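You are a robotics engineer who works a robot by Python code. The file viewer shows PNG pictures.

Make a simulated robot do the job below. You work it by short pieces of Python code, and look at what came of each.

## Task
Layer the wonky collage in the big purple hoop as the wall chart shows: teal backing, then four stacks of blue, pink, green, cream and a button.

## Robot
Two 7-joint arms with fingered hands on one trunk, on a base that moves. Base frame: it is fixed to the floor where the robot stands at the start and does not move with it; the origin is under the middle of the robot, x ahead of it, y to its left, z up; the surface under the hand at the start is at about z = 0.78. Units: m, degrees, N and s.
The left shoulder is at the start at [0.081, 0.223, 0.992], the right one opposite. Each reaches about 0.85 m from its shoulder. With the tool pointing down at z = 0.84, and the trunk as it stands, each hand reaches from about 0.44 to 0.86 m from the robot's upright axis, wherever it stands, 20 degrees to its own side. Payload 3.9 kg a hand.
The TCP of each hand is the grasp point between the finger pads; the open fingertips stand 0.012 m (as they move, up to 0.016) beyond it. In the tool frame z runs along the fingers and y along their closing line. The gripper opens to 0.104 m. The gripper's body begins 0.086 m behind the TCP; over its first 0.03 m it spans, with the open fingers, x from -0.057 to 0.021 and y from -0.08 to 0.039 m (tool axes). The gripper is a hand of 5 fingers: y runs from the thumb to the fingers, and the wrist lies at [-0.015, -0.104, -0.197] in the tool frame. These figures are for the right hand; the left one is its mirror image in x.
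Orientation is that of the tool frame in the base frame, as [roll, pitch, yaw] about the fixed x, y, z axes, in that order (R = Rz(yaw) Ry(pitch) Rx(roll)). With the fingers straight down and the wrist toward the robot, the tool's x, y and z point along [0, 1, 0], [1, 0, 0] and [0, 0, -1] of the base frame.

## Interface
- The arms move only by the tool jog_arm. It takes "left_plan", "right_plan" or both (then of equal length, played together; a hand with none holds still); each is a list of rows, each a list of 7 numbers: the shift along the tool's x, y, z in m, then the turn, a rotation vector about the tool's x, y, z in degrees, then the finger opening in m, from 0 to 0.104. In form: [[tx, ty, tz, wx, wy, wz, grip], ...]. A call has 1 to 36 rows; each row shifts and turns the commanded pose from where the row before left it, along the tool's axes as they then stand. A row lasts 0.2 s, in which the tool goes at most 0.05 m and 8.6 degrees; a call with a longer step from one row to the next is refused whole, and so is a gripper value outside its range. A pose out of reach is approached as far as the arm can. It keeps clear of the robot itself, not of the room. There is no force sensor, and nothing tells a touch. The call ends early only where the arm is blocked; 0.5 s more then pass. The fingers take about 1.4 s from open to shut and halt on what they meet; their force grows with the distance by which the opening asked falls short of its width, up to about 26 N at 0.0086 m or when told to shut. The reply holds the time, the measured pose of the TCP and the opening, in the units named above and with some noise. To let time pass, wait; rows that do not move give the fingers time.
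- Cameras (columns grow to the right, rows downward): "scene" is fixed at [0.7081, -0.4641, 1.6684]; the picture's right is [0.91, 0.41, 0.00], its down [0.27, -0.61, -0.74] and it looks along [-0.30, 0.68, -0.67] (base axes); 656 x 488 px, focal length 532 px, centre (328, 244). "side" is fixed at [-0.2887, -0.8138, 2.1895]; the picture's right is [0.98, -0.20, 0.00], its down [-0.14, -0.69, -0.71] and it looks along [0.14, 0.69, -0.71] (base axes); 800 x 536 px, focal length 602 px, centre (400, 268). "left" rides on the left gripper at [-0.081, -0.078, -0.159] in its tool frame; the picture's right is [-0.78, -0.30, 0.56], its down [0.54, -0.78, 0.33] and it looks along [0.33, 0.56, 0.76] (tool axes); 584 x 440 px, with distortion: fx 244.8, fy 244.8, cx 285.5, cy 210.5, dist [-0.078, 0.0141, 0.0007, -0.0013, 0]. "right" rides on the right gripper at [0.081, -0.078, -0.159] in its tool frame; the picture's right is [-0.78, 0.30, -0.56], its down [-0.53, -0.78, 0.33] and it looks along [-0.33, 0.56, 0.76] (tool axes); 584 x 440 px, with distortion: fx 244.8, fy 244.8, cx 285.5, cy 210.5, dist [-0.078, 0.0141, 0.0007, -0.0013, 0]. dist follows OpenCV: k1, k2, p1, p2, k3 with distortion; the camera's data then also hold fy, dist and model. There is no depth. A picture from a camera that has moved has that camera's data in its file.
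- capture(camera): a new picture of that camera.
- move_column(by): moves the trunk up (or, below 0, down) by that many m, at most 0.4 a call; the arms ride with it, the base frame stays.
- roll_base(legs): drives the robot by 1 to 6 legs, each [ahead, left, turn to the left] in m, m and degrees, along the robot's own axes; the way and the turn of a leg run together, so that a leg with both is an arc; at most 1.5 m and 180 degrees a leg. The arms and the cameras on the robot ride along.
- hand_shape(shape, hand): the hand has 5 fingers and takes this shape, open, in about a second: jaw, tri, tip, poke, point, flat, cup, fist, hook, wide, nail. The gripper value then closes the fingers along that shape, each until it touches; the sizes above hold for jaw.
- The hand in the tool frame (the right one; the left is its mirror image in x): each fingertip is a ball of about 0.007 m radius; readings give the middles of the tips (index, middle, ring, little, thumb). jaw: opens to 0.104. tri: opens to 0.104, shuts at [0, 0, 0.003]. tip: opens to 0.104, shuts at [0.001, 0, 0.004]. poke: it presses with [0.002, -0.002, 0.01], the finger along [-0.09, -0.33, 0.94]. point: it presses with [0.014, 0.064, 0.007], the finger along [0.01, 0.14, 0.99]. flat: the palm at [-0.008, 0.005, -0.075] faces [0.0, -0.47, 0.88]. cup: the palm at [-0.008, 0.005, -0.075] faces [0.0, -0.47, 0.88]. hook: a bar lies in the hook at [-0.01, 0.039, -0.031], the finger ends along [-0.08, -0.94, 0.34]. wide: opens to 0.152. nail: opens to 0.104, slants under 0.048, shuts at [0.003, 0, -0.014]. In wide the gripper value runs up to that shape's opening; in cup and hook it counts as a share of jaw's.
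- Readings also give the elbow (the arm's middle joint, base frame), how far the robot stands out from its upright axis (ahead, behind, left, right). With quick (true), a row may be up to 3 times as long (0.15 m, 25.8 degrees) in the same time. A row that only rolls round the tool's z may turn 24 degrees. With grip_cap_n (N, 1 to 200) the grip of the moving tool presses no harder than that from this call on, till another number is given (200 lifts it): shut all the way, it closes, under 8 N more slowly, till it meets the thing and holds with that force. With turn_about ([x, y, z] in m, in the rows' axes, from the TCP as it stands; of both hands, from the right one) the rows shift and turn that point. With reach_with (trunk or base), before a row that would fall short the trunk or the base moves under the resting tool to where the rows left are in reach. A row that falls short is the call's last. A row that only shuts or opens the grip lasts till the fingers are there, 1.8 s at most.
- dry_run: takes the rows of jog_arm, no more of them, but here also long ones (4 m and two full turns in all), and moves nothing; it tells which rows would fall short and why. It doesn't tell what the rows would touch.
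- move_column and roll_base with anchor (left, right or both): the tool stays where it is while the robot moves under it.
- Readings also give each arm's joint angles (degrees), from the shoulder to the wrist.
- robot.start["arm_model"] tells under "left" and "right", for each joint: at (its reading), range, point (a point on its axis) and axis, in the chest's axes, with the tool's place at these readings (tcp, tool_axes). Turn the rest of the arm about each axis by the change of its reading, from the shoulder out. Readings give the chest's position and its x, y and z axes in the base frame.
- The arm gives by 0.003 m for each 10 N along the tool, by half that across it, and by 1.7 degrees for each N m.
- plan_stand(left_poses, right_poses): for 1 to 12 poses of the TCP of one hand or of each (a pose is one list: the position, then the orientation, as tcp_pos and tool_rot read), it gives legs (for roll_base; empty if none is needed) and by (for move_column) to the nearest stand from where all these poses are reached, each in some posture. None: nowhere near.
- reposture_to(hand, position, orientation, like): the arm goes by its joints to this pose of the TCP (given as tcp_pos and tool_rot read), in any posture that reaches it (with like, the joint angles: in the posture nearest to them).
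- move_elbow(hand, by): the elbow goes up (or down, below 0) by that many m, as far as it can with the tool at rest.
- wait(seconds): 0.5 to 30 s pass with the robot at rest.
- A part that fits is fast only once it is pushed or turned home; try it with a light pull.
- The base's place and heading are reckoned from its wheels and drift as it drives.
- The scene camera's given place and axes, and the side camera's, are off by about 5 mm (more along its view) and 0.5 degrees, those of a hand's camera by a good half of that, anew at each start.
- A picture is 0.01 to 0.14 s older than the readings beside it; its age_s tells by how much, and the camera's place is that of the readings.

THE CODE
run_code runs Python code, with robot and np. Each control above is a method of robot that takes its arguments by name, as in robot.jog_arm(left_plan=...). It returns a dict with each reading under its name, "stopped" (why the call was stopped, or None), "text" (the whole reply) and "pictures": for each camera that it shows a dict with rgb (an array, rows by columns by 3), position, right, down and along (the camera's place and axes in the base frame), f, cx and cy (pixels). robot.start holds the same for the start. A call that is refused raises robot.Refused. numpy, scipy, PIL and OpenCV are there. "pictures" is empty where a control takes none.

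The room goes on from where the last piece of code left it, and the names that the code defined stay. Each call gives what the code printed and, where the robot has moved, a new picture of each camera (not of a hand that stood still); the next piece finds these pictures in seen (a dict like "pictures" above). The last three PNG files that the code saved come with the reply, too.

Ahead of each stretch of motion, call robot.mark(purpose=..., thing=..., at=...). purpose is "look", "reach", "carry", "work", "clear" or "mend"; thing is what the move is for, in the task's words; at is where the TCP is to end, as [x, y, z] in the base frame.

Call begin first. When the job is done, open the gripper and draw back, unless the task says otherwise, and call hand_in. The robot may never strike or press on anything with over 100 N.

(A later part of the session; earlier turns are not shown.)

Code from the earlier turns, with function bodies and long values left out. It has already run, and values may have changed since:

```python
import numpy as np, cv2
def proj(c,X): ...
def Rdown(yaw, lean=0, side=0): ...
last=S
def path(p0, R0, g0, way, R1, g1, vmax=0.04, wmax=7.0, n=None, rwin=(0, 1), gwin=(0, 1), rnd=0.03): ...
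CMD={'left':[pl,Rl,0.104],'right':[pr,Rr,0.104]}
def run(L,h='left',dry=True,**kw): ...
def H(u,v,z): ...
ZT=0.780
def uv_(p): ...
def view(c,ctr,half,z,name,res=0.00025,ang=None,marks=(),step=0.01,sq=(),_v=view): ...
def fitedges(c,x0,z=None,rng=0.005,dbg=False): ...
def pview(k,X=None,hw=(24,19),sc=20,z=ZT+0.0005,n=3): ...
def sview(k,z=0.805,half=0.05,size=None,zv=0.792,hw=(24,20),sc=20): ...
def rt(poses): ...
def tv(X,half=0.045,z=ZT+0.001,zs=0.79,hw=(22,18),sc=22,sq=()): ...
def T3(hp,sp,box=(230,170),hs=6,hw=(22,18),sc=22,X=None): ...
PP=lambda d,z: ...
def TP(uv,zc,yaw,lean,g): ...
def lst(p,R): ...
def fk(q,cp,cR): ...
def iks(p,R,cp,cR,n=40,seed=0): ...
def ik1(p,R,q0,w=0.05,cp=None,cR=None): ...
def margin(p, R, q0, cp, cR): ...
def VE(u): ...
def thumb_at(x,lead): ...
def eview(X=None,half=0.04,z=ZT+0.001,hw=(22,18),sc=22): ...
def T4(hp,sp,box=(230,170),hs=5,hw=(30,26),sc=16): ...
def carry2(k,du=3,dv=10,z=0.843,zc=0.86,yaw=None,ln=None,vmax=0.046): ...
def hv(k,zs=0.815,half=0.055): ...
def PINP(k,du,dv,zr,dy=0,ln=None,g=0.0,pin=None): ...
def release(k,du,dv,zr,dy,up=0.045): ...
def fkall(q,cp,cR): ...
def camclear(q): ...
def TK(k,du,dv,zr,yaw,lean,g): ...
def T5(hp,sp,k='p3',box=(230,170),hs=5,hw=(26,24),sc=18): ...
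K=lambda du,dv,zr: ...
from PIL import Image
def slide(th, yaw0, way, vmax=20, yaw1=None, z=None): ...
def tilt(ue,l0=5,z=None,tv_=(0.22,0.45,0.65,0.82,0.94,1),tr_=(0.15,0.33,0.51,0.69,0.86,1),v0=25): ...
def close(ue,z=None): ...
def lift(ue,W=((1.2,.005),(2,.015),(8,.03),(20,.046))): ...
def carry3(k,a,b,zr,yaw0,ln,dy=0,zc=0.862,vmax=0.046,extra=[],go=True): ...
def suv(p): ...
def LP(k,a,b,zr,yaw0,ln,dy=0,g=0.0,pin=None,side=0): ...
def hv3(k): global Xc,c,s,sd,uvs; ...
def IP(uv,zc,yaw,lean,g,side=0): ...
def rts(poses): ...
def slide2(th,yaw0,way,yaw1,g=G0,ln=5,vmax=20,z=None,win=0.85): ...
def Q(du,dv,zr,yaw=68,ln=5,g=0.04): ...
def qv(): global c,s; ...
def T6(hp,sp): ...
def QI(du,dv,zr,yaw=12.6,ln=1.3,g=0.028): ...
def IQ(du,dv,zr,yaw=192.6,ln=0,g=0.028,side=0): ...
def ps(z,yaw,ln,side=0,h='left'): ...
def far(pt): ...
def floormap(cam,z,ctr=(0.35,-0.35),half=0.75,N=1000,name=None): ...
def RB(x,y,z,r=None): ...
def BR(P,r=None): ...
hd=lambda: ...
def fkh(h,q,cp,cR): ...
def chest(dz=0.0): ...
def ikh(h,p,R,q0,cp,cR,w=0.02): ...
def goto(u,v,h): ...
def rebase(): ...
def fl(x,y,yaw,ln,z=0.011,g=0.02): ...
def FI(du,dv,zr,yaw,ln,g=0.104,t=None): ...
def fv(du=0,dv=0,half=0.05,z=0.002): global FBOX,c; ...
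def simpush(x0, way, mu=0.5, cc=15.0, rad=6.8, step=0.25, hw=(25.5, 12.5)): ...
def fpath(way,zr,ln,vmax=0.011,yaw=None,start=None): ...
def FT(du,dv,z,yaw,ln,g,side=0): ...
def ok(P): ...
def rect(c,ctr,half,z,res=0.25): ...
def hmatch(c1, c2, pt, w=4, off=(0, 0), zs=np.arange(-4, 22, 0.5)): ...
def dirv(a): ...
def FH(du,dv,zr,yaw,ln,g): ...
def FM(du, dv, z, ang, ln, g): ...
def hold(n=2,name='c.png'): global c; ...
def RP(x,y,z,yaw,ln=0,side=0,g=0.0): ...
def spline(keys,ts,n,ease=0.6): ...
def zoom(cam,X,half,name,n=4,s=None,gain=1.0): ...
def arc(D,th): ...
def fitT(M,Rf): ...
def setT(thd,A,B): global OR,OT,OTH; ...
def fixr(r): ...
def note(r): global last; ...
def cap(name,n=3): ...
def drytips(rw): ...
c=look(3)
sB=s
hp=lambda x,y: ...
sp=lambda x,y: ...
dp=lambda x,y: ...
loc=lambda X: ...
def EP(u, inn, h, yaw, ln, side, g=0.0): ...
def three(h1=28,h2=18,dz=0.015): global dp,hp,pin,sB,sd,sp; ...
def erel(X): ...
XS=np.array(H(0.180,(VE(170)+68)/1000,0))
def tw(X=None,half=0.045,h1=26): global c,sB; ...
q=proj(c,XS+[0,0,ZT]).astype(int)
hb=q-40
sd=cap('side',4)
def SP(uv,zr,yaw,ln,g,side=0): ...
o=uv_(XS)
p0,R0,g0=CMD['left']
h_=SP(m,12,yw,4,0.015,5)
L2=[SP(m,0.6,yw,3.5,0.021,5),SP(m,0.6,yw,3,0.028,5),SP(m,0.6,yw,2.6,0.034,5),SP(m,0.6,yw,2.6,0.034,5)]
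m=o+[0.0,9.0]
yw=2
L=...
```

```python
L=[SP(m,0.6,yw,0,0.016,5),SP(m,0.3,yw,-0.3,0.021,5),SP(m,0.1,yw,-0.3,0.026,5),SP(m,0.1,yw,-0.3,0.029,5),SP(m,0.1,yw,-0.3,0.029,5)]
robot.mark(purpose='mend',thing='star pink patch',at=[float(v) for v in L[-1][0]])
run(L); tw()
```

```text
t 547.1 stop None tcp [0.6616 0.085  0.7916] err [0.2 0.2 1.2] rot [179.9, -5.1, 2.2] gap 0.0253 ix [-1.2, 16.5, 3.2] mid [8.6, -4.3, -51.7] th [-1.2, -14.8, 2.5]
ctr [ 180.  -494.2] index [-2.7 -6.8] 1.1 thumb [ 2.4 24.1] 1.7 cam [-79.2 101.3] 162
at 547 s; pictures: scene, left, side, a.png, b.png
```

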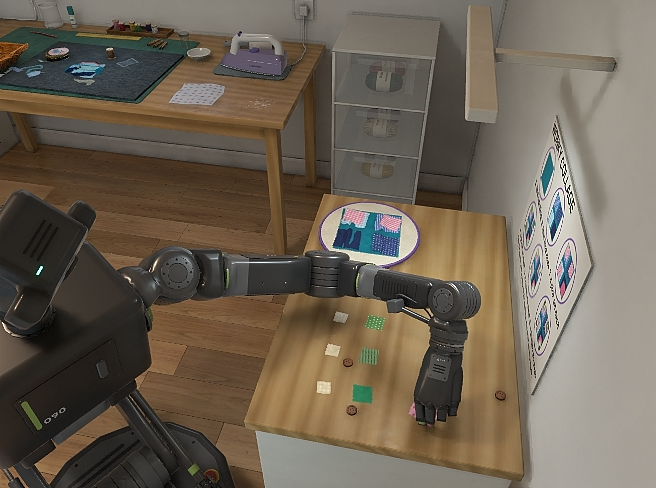

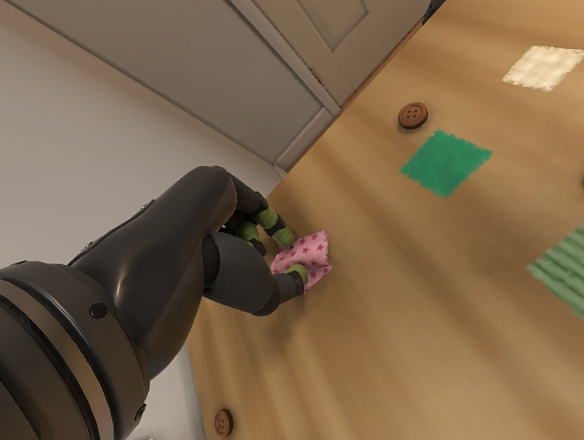

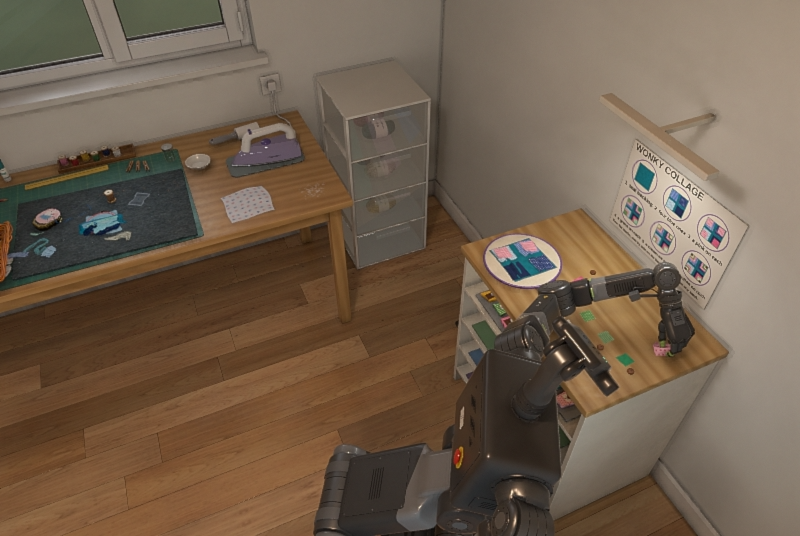

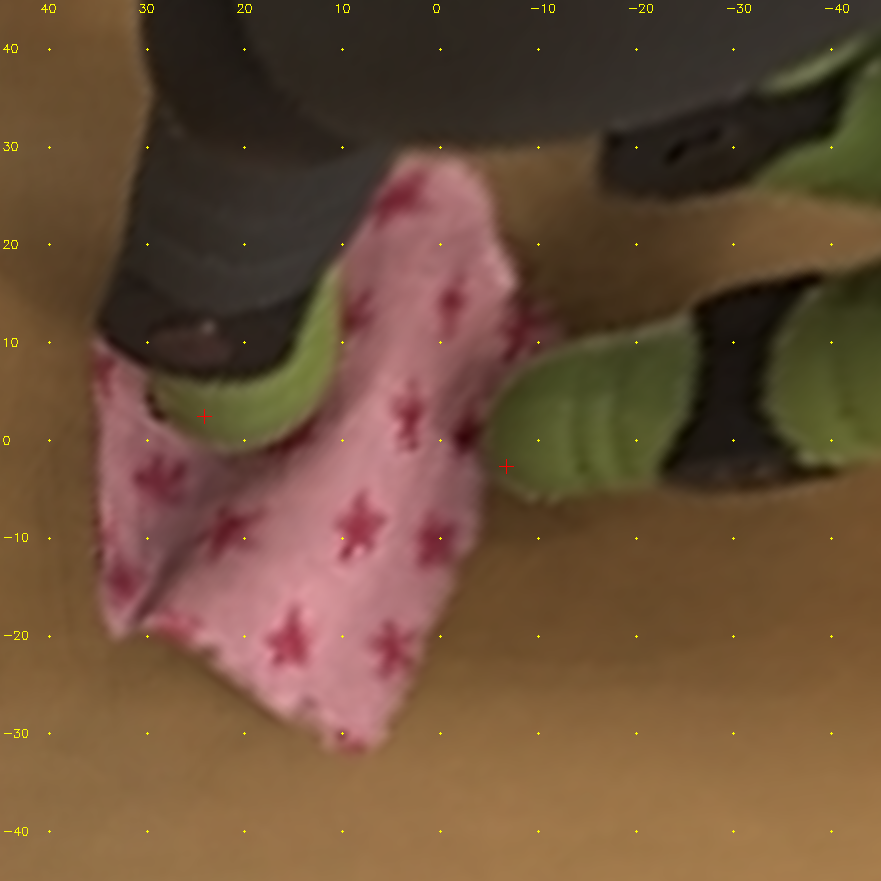

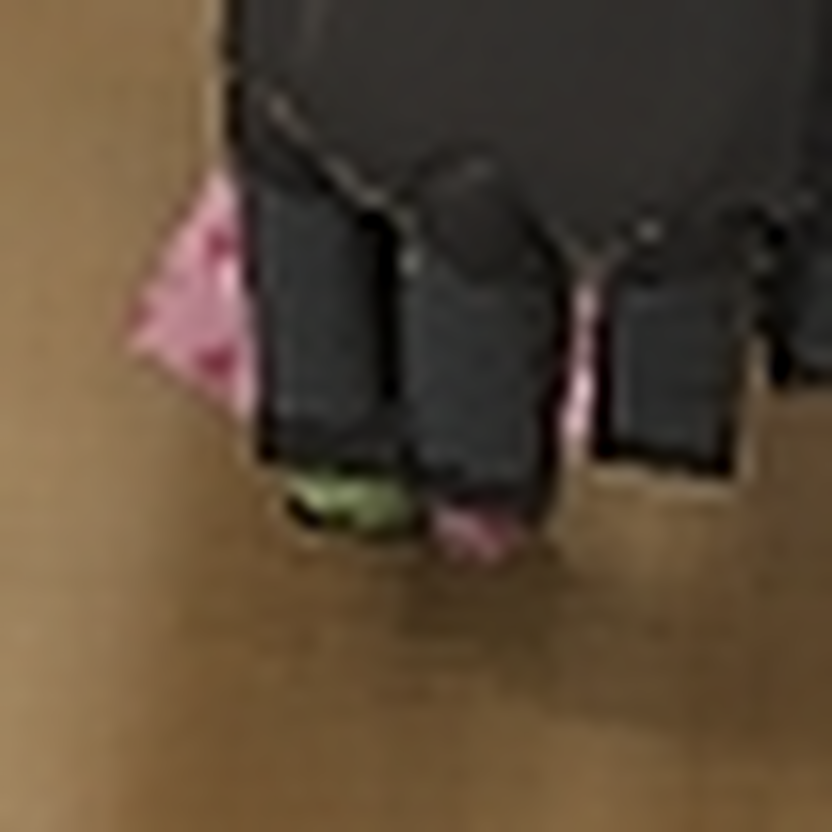

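```python
def TH(d,zr,yaw,ln,g,side=0,o_=None):
    R=Rdown(yaw,ln,side); t=np.array([0,-(g+0.0145)/2-0.0005,0.003]); q=(o if o_ is None else o_)+np.array(d,float)
    return np.array(H(q[0]/1000,q[1]/1000,ZT+0.007+zr/1000))-R@t,R,g
L=[SP(m,2.5,yw,0,0.022,5),SP(m,8,yw,1,0.02,5),SP(m+[5,-2],19,yw+2,4,0.02,5),SP(m+[12,-5],27,yw+4,6,0.02,5),SP(m+[15,-6],29,yw+5,6,0.02,5)]
robot.mark(purpose='mend',thing='star pink patch',at=[float(v) for v in L[-1][0]])
run(L); XS=np.array(H(0.180,(o[1]+12)/1000,0)); tw()
sd=cap('side',4); view(sd,XS,0.045,ZT+0.001,'c.png',res=0.045/440)
```

```text
t 548.7 stop None tcp [0.6774 0.0819 0.82  ] err [ 0.1 -0.5  0.6] rot [173.8, -5.0, 7.7] gap 0.0196 ix [0.5, 17.6, 4.3] mid [8.9, -3.1, -49.0] th [0.3, -18.1, 2.9]
ctr [ 180.  -482.2] index [ 15.2 -27.3] 30.9 thumb [17.7  8.3] 28.4 cam [-70.7  90.7] 182
at 549 s; pictures: scene, left, side, a.png, b.png, c.png
```

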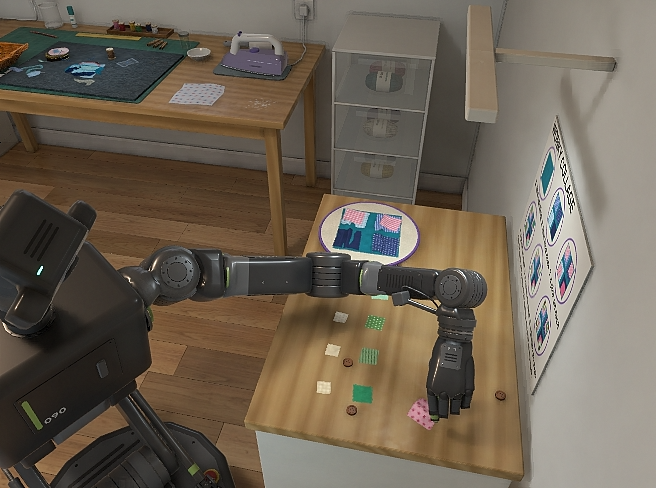

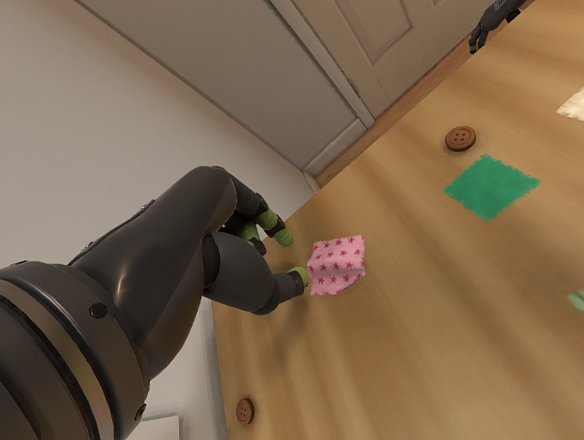

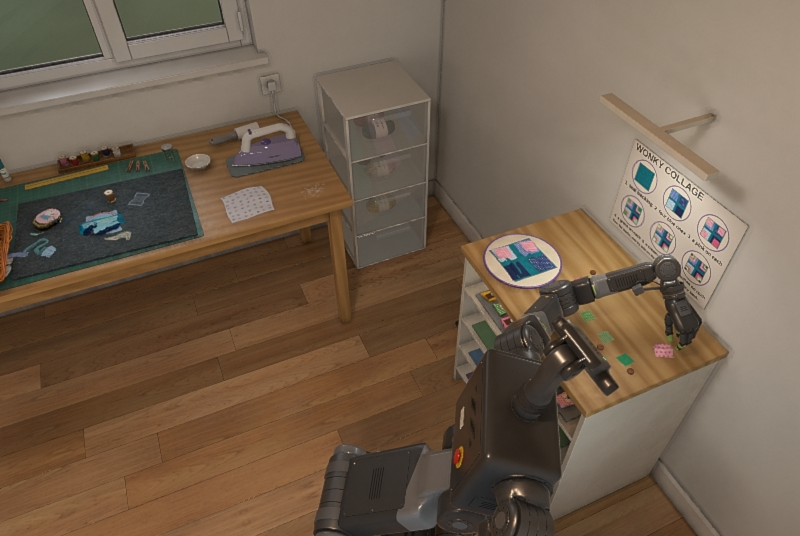

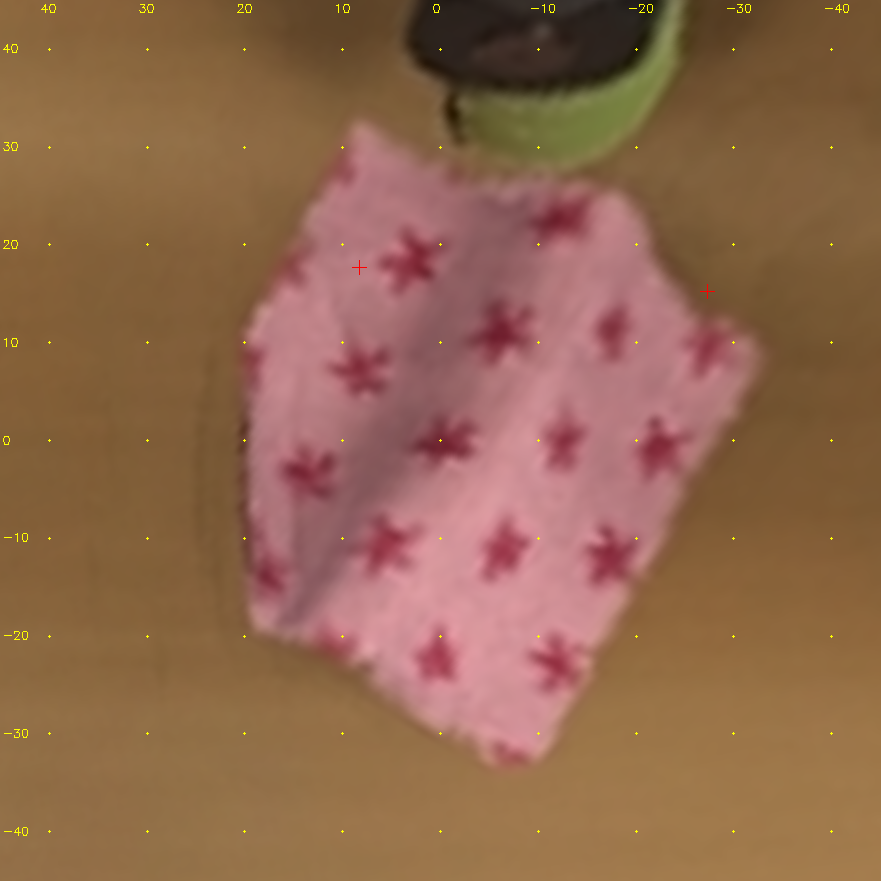

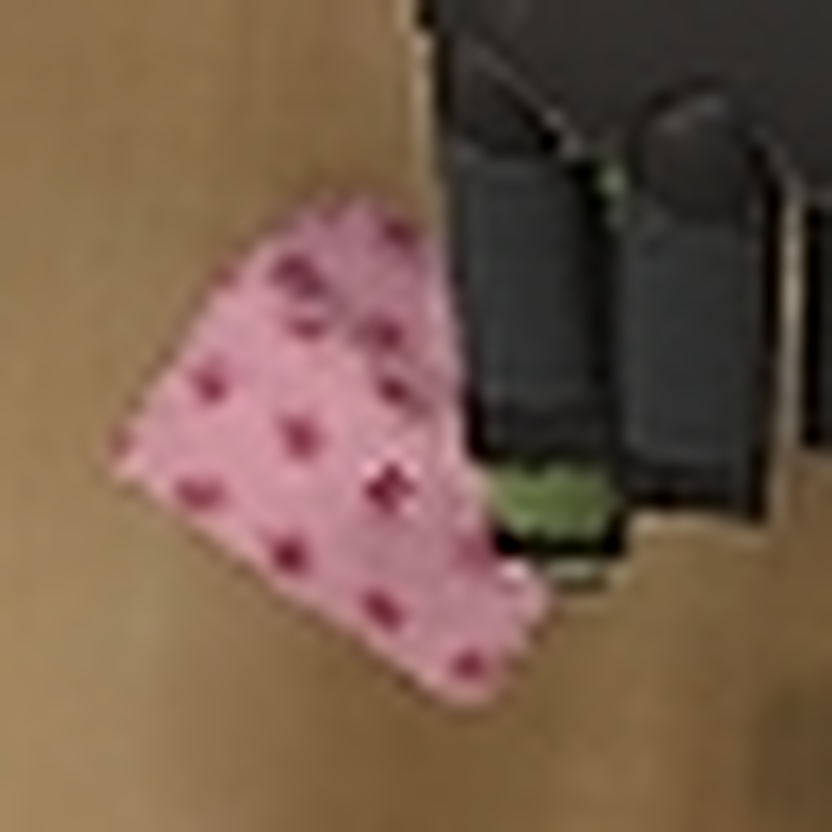

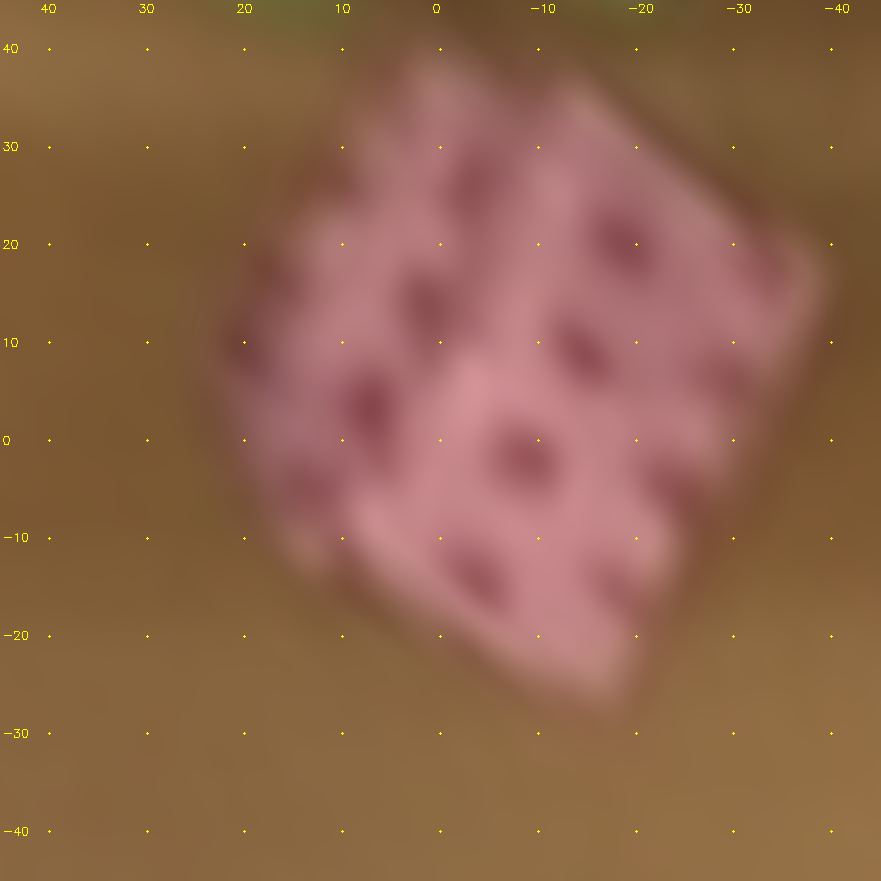

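```python
o=uv_(XS); yw=8
P=(9,-5.5)
L=[TH((13,1),23,yw,6,0.02,5),TH(P,16,yw,6,0.02,5),TH(P,10,yw,6,0.02,5),TH(P,5,yw,6,0.02,5),TH(P,1.8,yw,6,0.02,5),TH(P,0.6,yw,6,0.02,5)]
robot.mark(purpose='mend',thing='star pink patch',at=[float(v) for v in L[-1][0]])
run(L); tw()
```

```text
t 550.3 stop None tcp [0.6728 0.0678 0.7954] err [0.1 0.1 3. ] rot [173.8, -5.2, 8.5] gap 0.0205 ix [0.5, 17.6, 4.3] mid [8.6, -3.3, -46.3] th [-0.5, -16.7, 3.2]
ctr [ 180.  -482.2] index [  7.8 -39.7] 5.5 thumb [ 8.9 -5.5] 2.8 cam [-80.3  77.4] 157
at 550 s; pictures: scene, left, side, a.png, b.png
```

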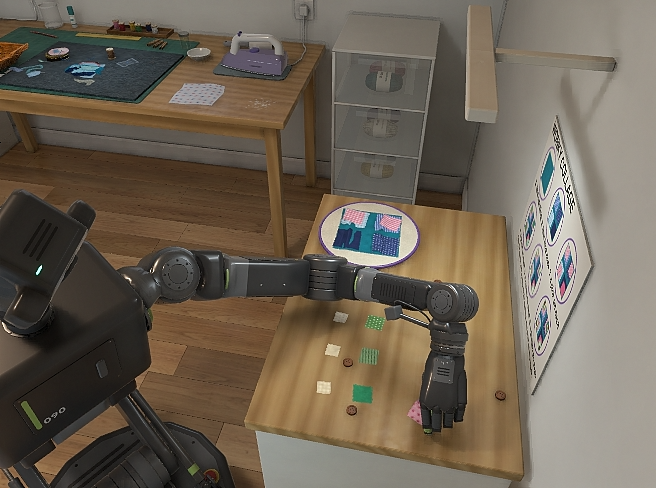

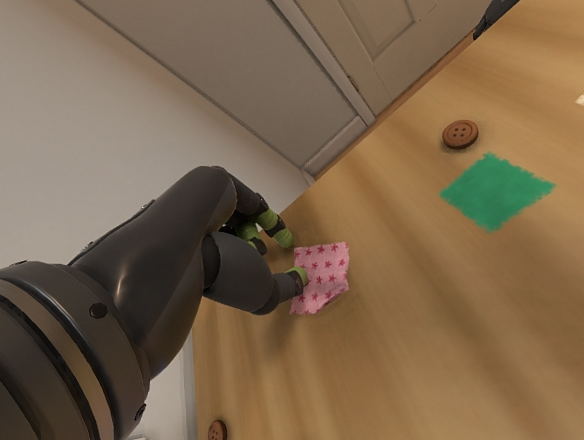

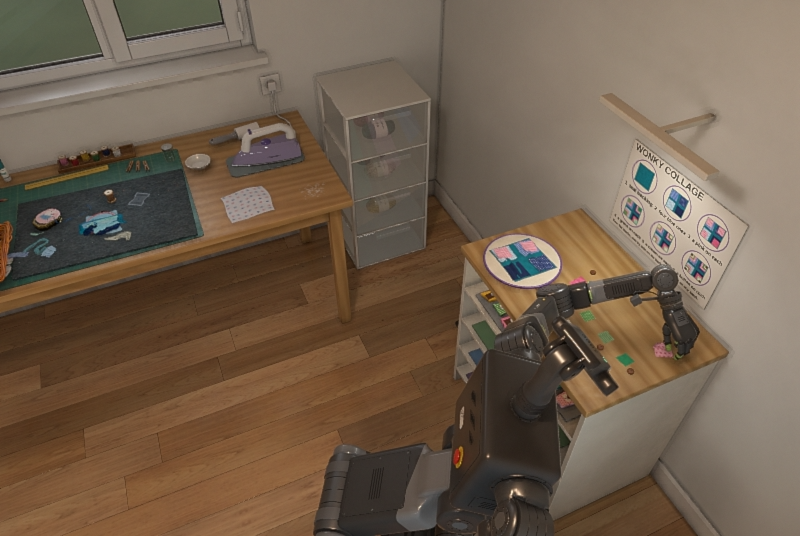

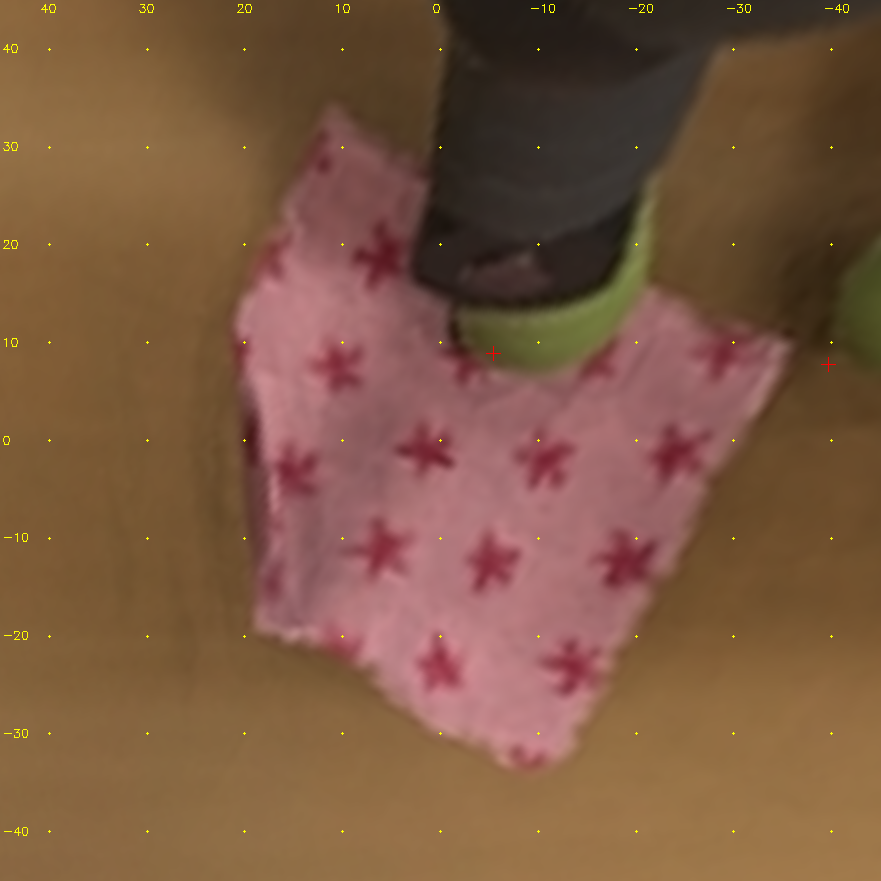

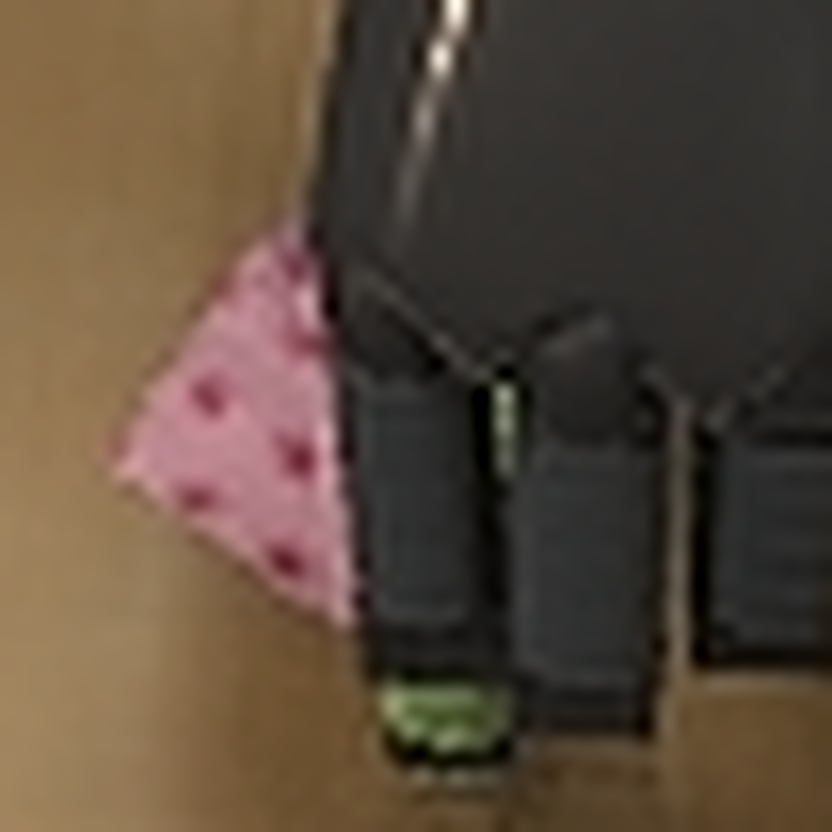

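```python
Q=(-13,5.5)
L=[TH(P,5,yw,6,0.02,5),TH((5,-4),13,yw,6,0.02,5),TH((-6,1),15,yw,6,0.02,5),TH((-13,4.5),11,yw,6,0.02,5),TH(Q,5,yw,6,0.02,5),TH(Q,1.0,yw,6,0.02,5),TH(Q,1.0,yw,6,0.02,5)]
robot.mark(purpose='mend',thing='star pink patch',at=[float(v) for v in L[-1][0]])
run(L); tw(); Image.open('a.png').save('c.png')
L=[TH(Q,5,yw,6,0.02,5),TH((-11,4),15,yw,6,0.02,5),TH((-2,6),25,yw+3,6,0.02,4),TH((8,12),30,yw+7,6,0.02,3),TH((12,15),31,yw+9,6,0.02,2)]
run(L); tw()
```

```text
t 551.9 stop None tcp [0.6479 0.0742 0.7956] err [-1.   0.2  2.8] rot [173.8, -5.0, 8.5] gap 0.0191 ix [0.5, 17.6, 4.3] mid [8.6, -3.3, -46.3] th [-0.5, -16.7, 3.2]
ctr [ 180.  -482.2] index [-15.4 -27.9] 5.1 thumb [-14.2   6.4] 2.3 cam [-103.    89.3] 156
t 553.2 stop None tcp [0.6735 0.0886 0.8212] err [-0.7 -0.4 -1.6] rot [174.0, -2.0, 16.9] gap 0.0191 ix [0.5, 17.6, 4.3] mid [8.6, -3.3, -46.3] th [-0.3, -18.2, 2.8]
ctr [ 180.  -482.2] index [ 15.6 -19.8] 31.9 thumb [11.6 15.7] 29.7 cam [-80.7  82.7] 189
at 553 s; pictures: scene, left, side, c.png, a.png, b.png
```

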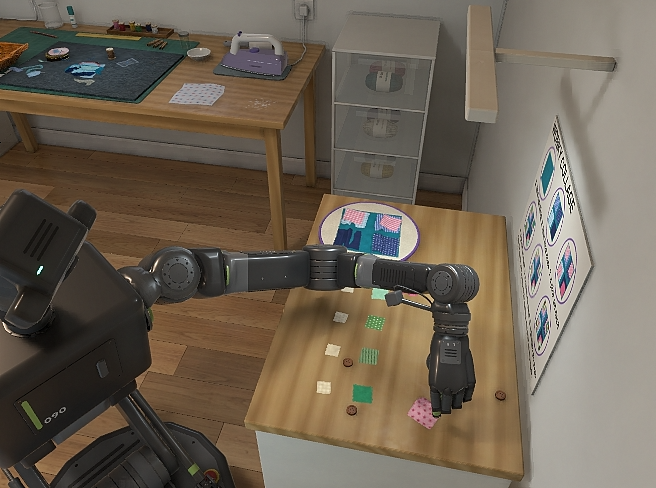

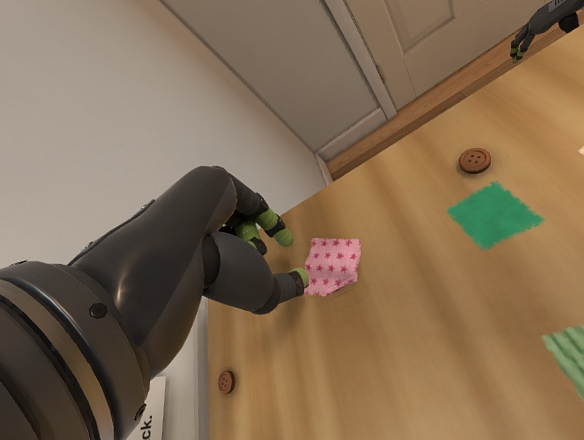

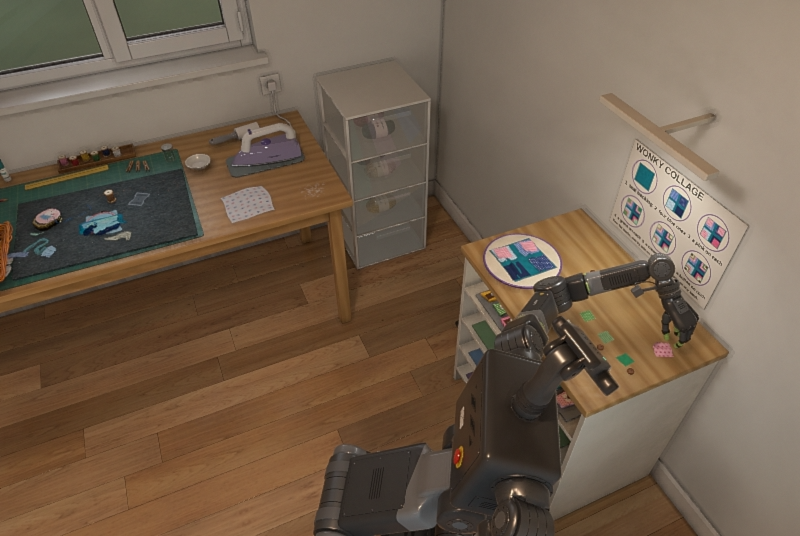

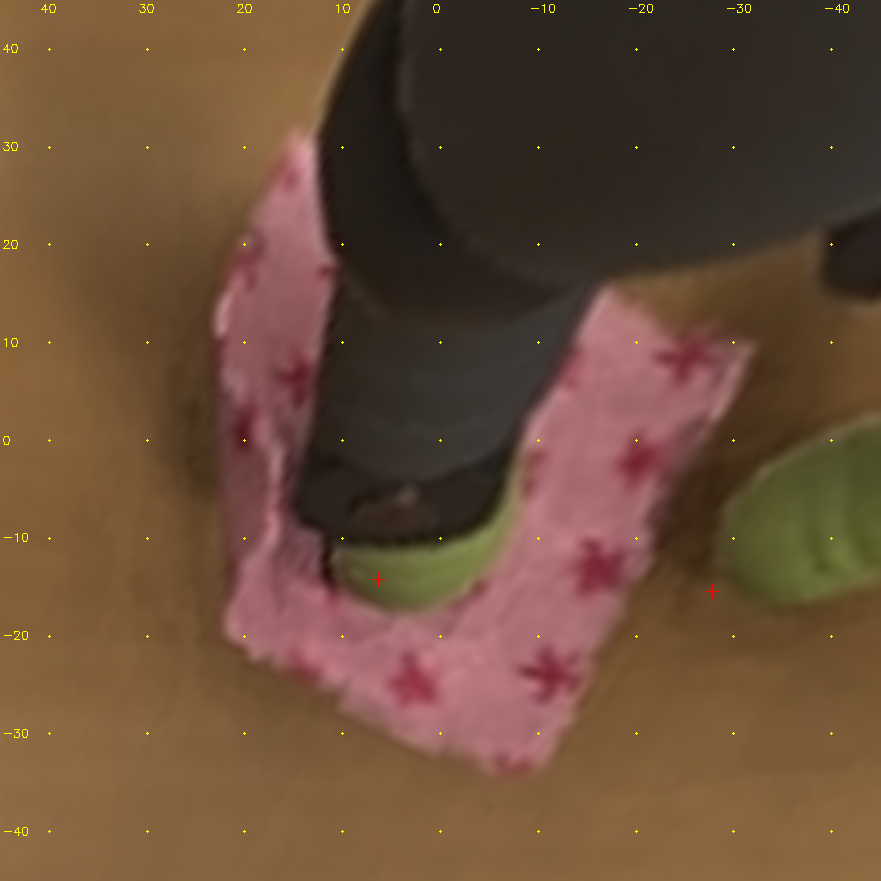

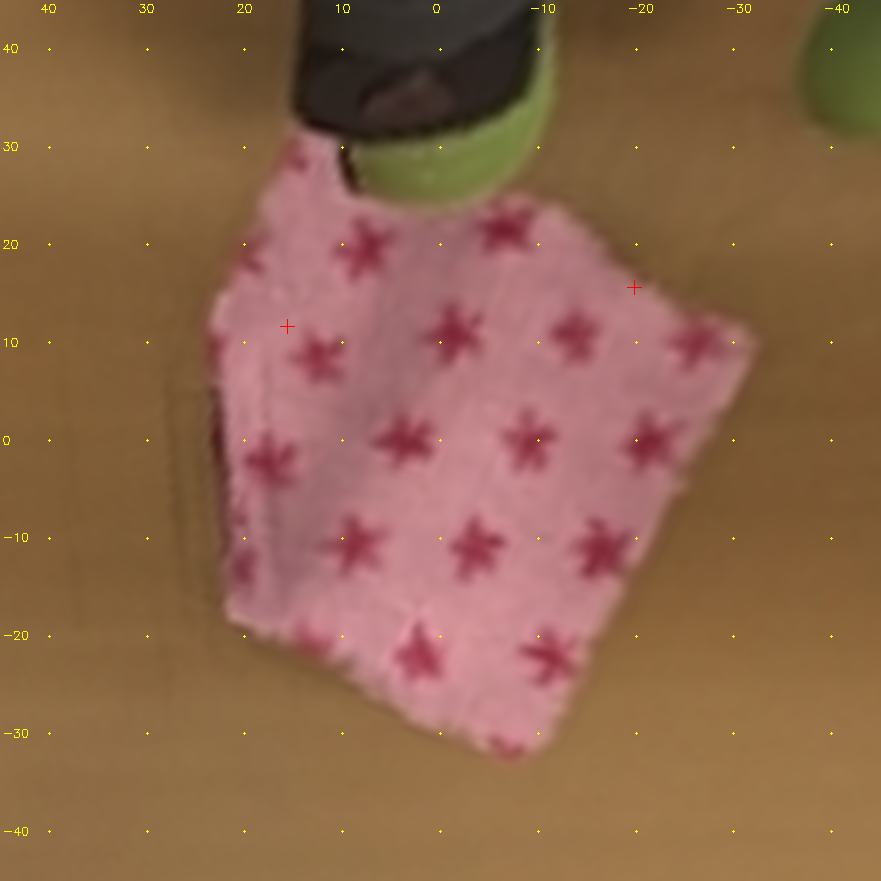

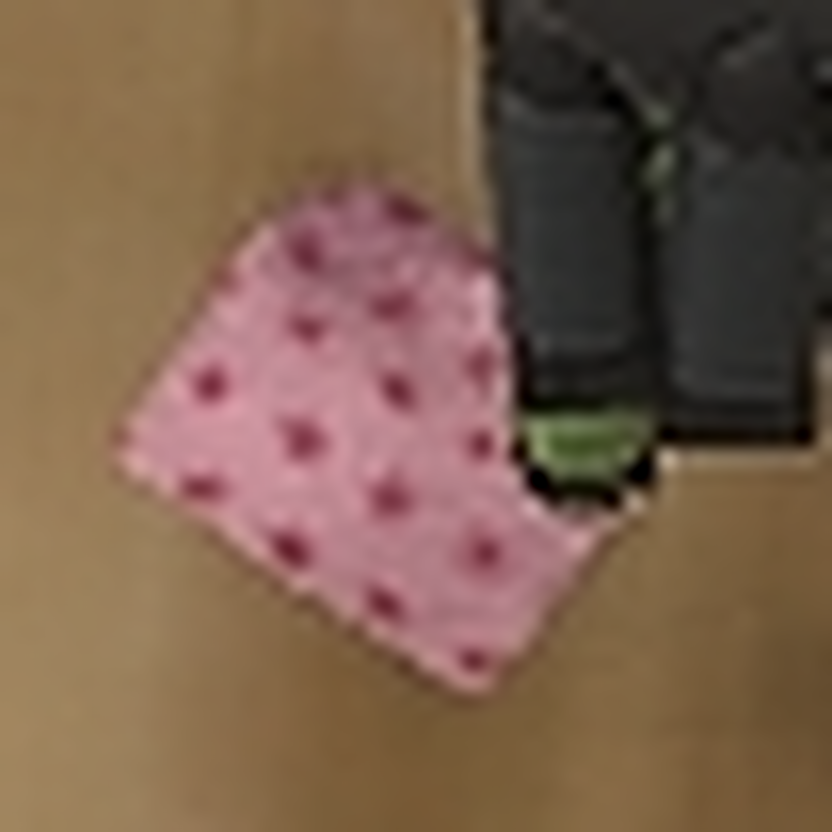

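```python
yw=15
L=[TH((4,17),26,yw+1,6,0.02,2),TH((-3,20),19,yw,6,0.02,2),TH((-4,22.5),15,yw,6,0.02,2),TH((-4,25.5),12,yw,6,0.02,2),TH((-4,28),8.5,yw,6,0.02,2),TH((-4,29.5),4.5,yw,6,0.02,2),TH((-4,30),1.2,yw,6,0.02,2),TH((-4,30),1.2,yw,6,0.02,2)]
robot.mark(purpose='mend',thing='star pink patch',at=[float(v) for v in L[-1][0]])
run(L); tw()
```

```text
t 555.1 stop None tcp [0.6542 0.1016 0.7947] err [-0.7  1.4  1.7] rot [174.4, -2.1, 15.1] gap 0.0193 ix [0.5, 17.6, 4.3] mid [8.6, -3.3, -46.3] th [0.0, -17.7, 2.6]
ctr [ 180.  -482.2] index [-0.7 -2.9] 5.5 thumb [-3.2 32.3] 3.6 cam [-93.7 102.2] 163
at 555 s; pictures: scene, left, side, a.png, b.png
```

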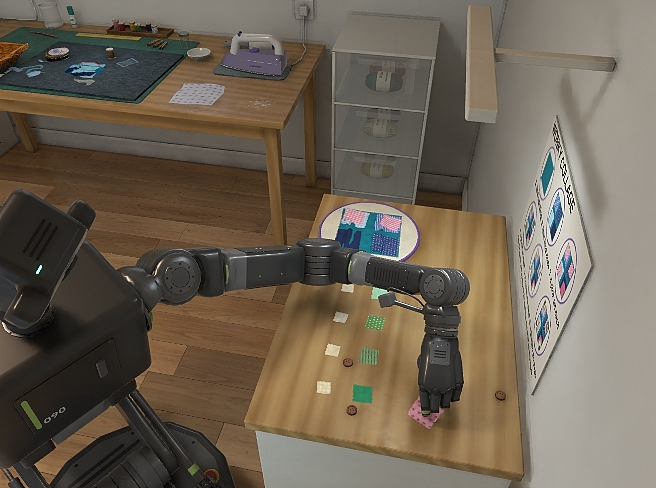

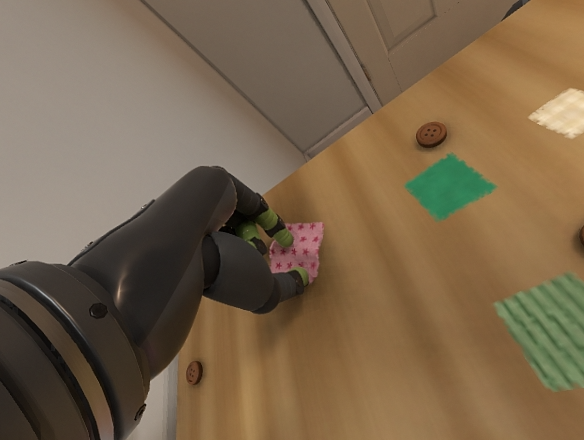

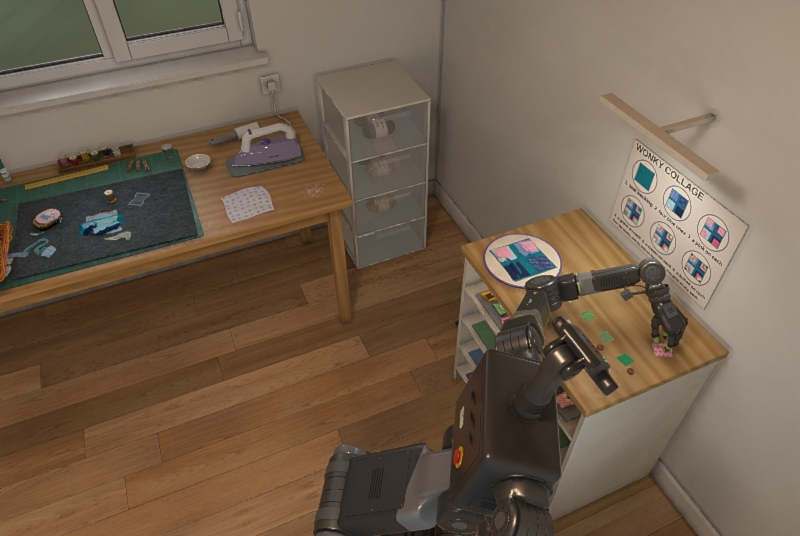

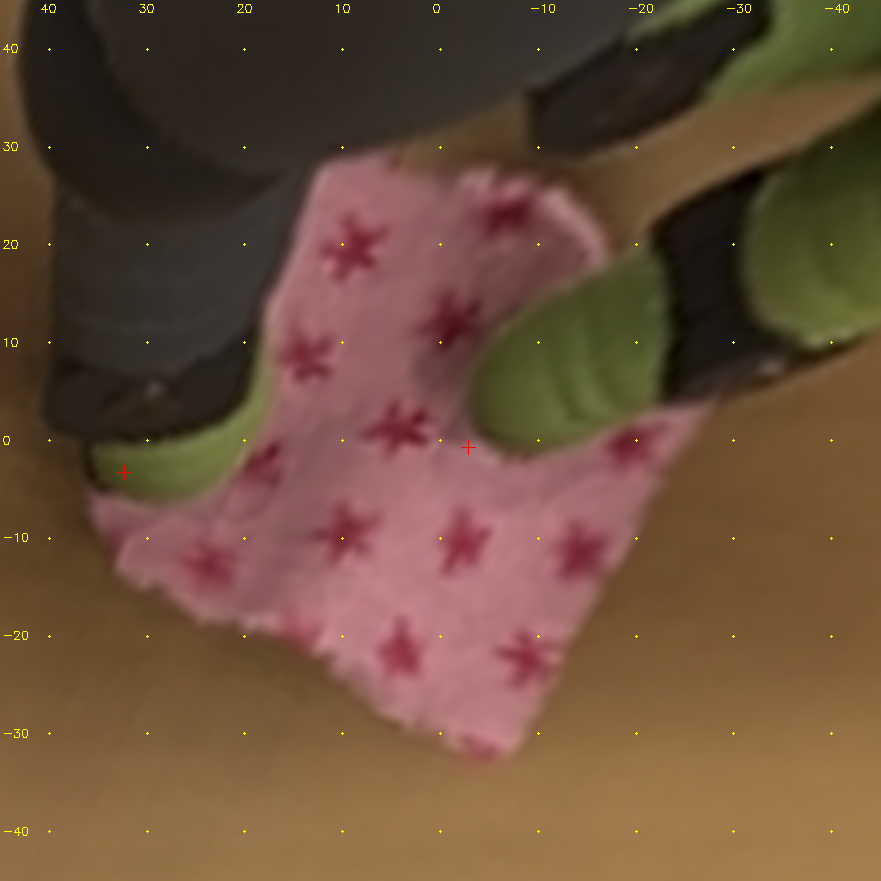

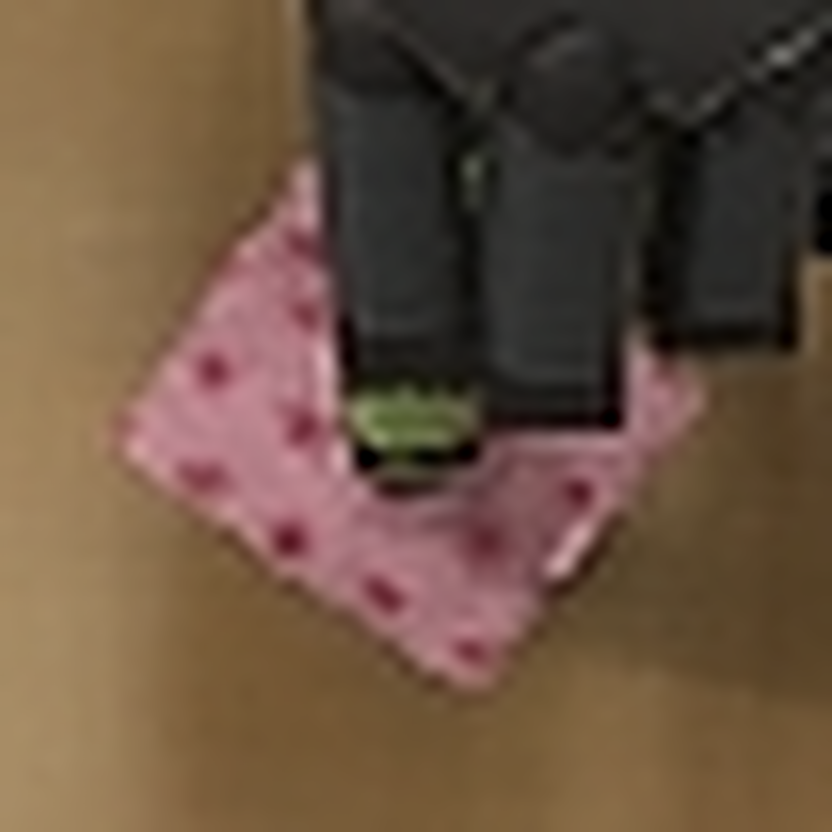

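```python
p0,R0,g0=CMD['left']; e=TH((8,2),24,73,5,0.02)
L=[TH((-4,30),6,yw,6,0.02,2)]; L+=path(L[0][0],L[0][1],0.02,[L[0][0]+[0,0,0.018],e[0]],e[1],0.02,rwin=(0.05,1),wmax=7.5)
print(len(L),rt(L))
robot.mark(purpose='reach',thing='star pink patch',at=[float(v) for v in e[0]])
run(L); tw(); view(sB,XS,0.045,ZT+0.001,'b.png',res=0.045/440)
```

```text
12 OK
t 558.0 stop None tcp [0.6837 0.0855 0.8166] err [-1.  -1.5  1.1] rot [174.8, 0.2, 73.1] gap 0.0196 ix [0.5, 17.6, 4.3] mid [8.6, -3.3, -46.3] th [-0.9, -17.6, 3.8]
ctr [ 180.  -482.2] index [ 38.6 -15.2] 26.0 thumb [7.1 0.4] 23.3 cam [-95.8 -33.5] 187
at 558 s; pictures: scene, left, side, a.png, b.png
```

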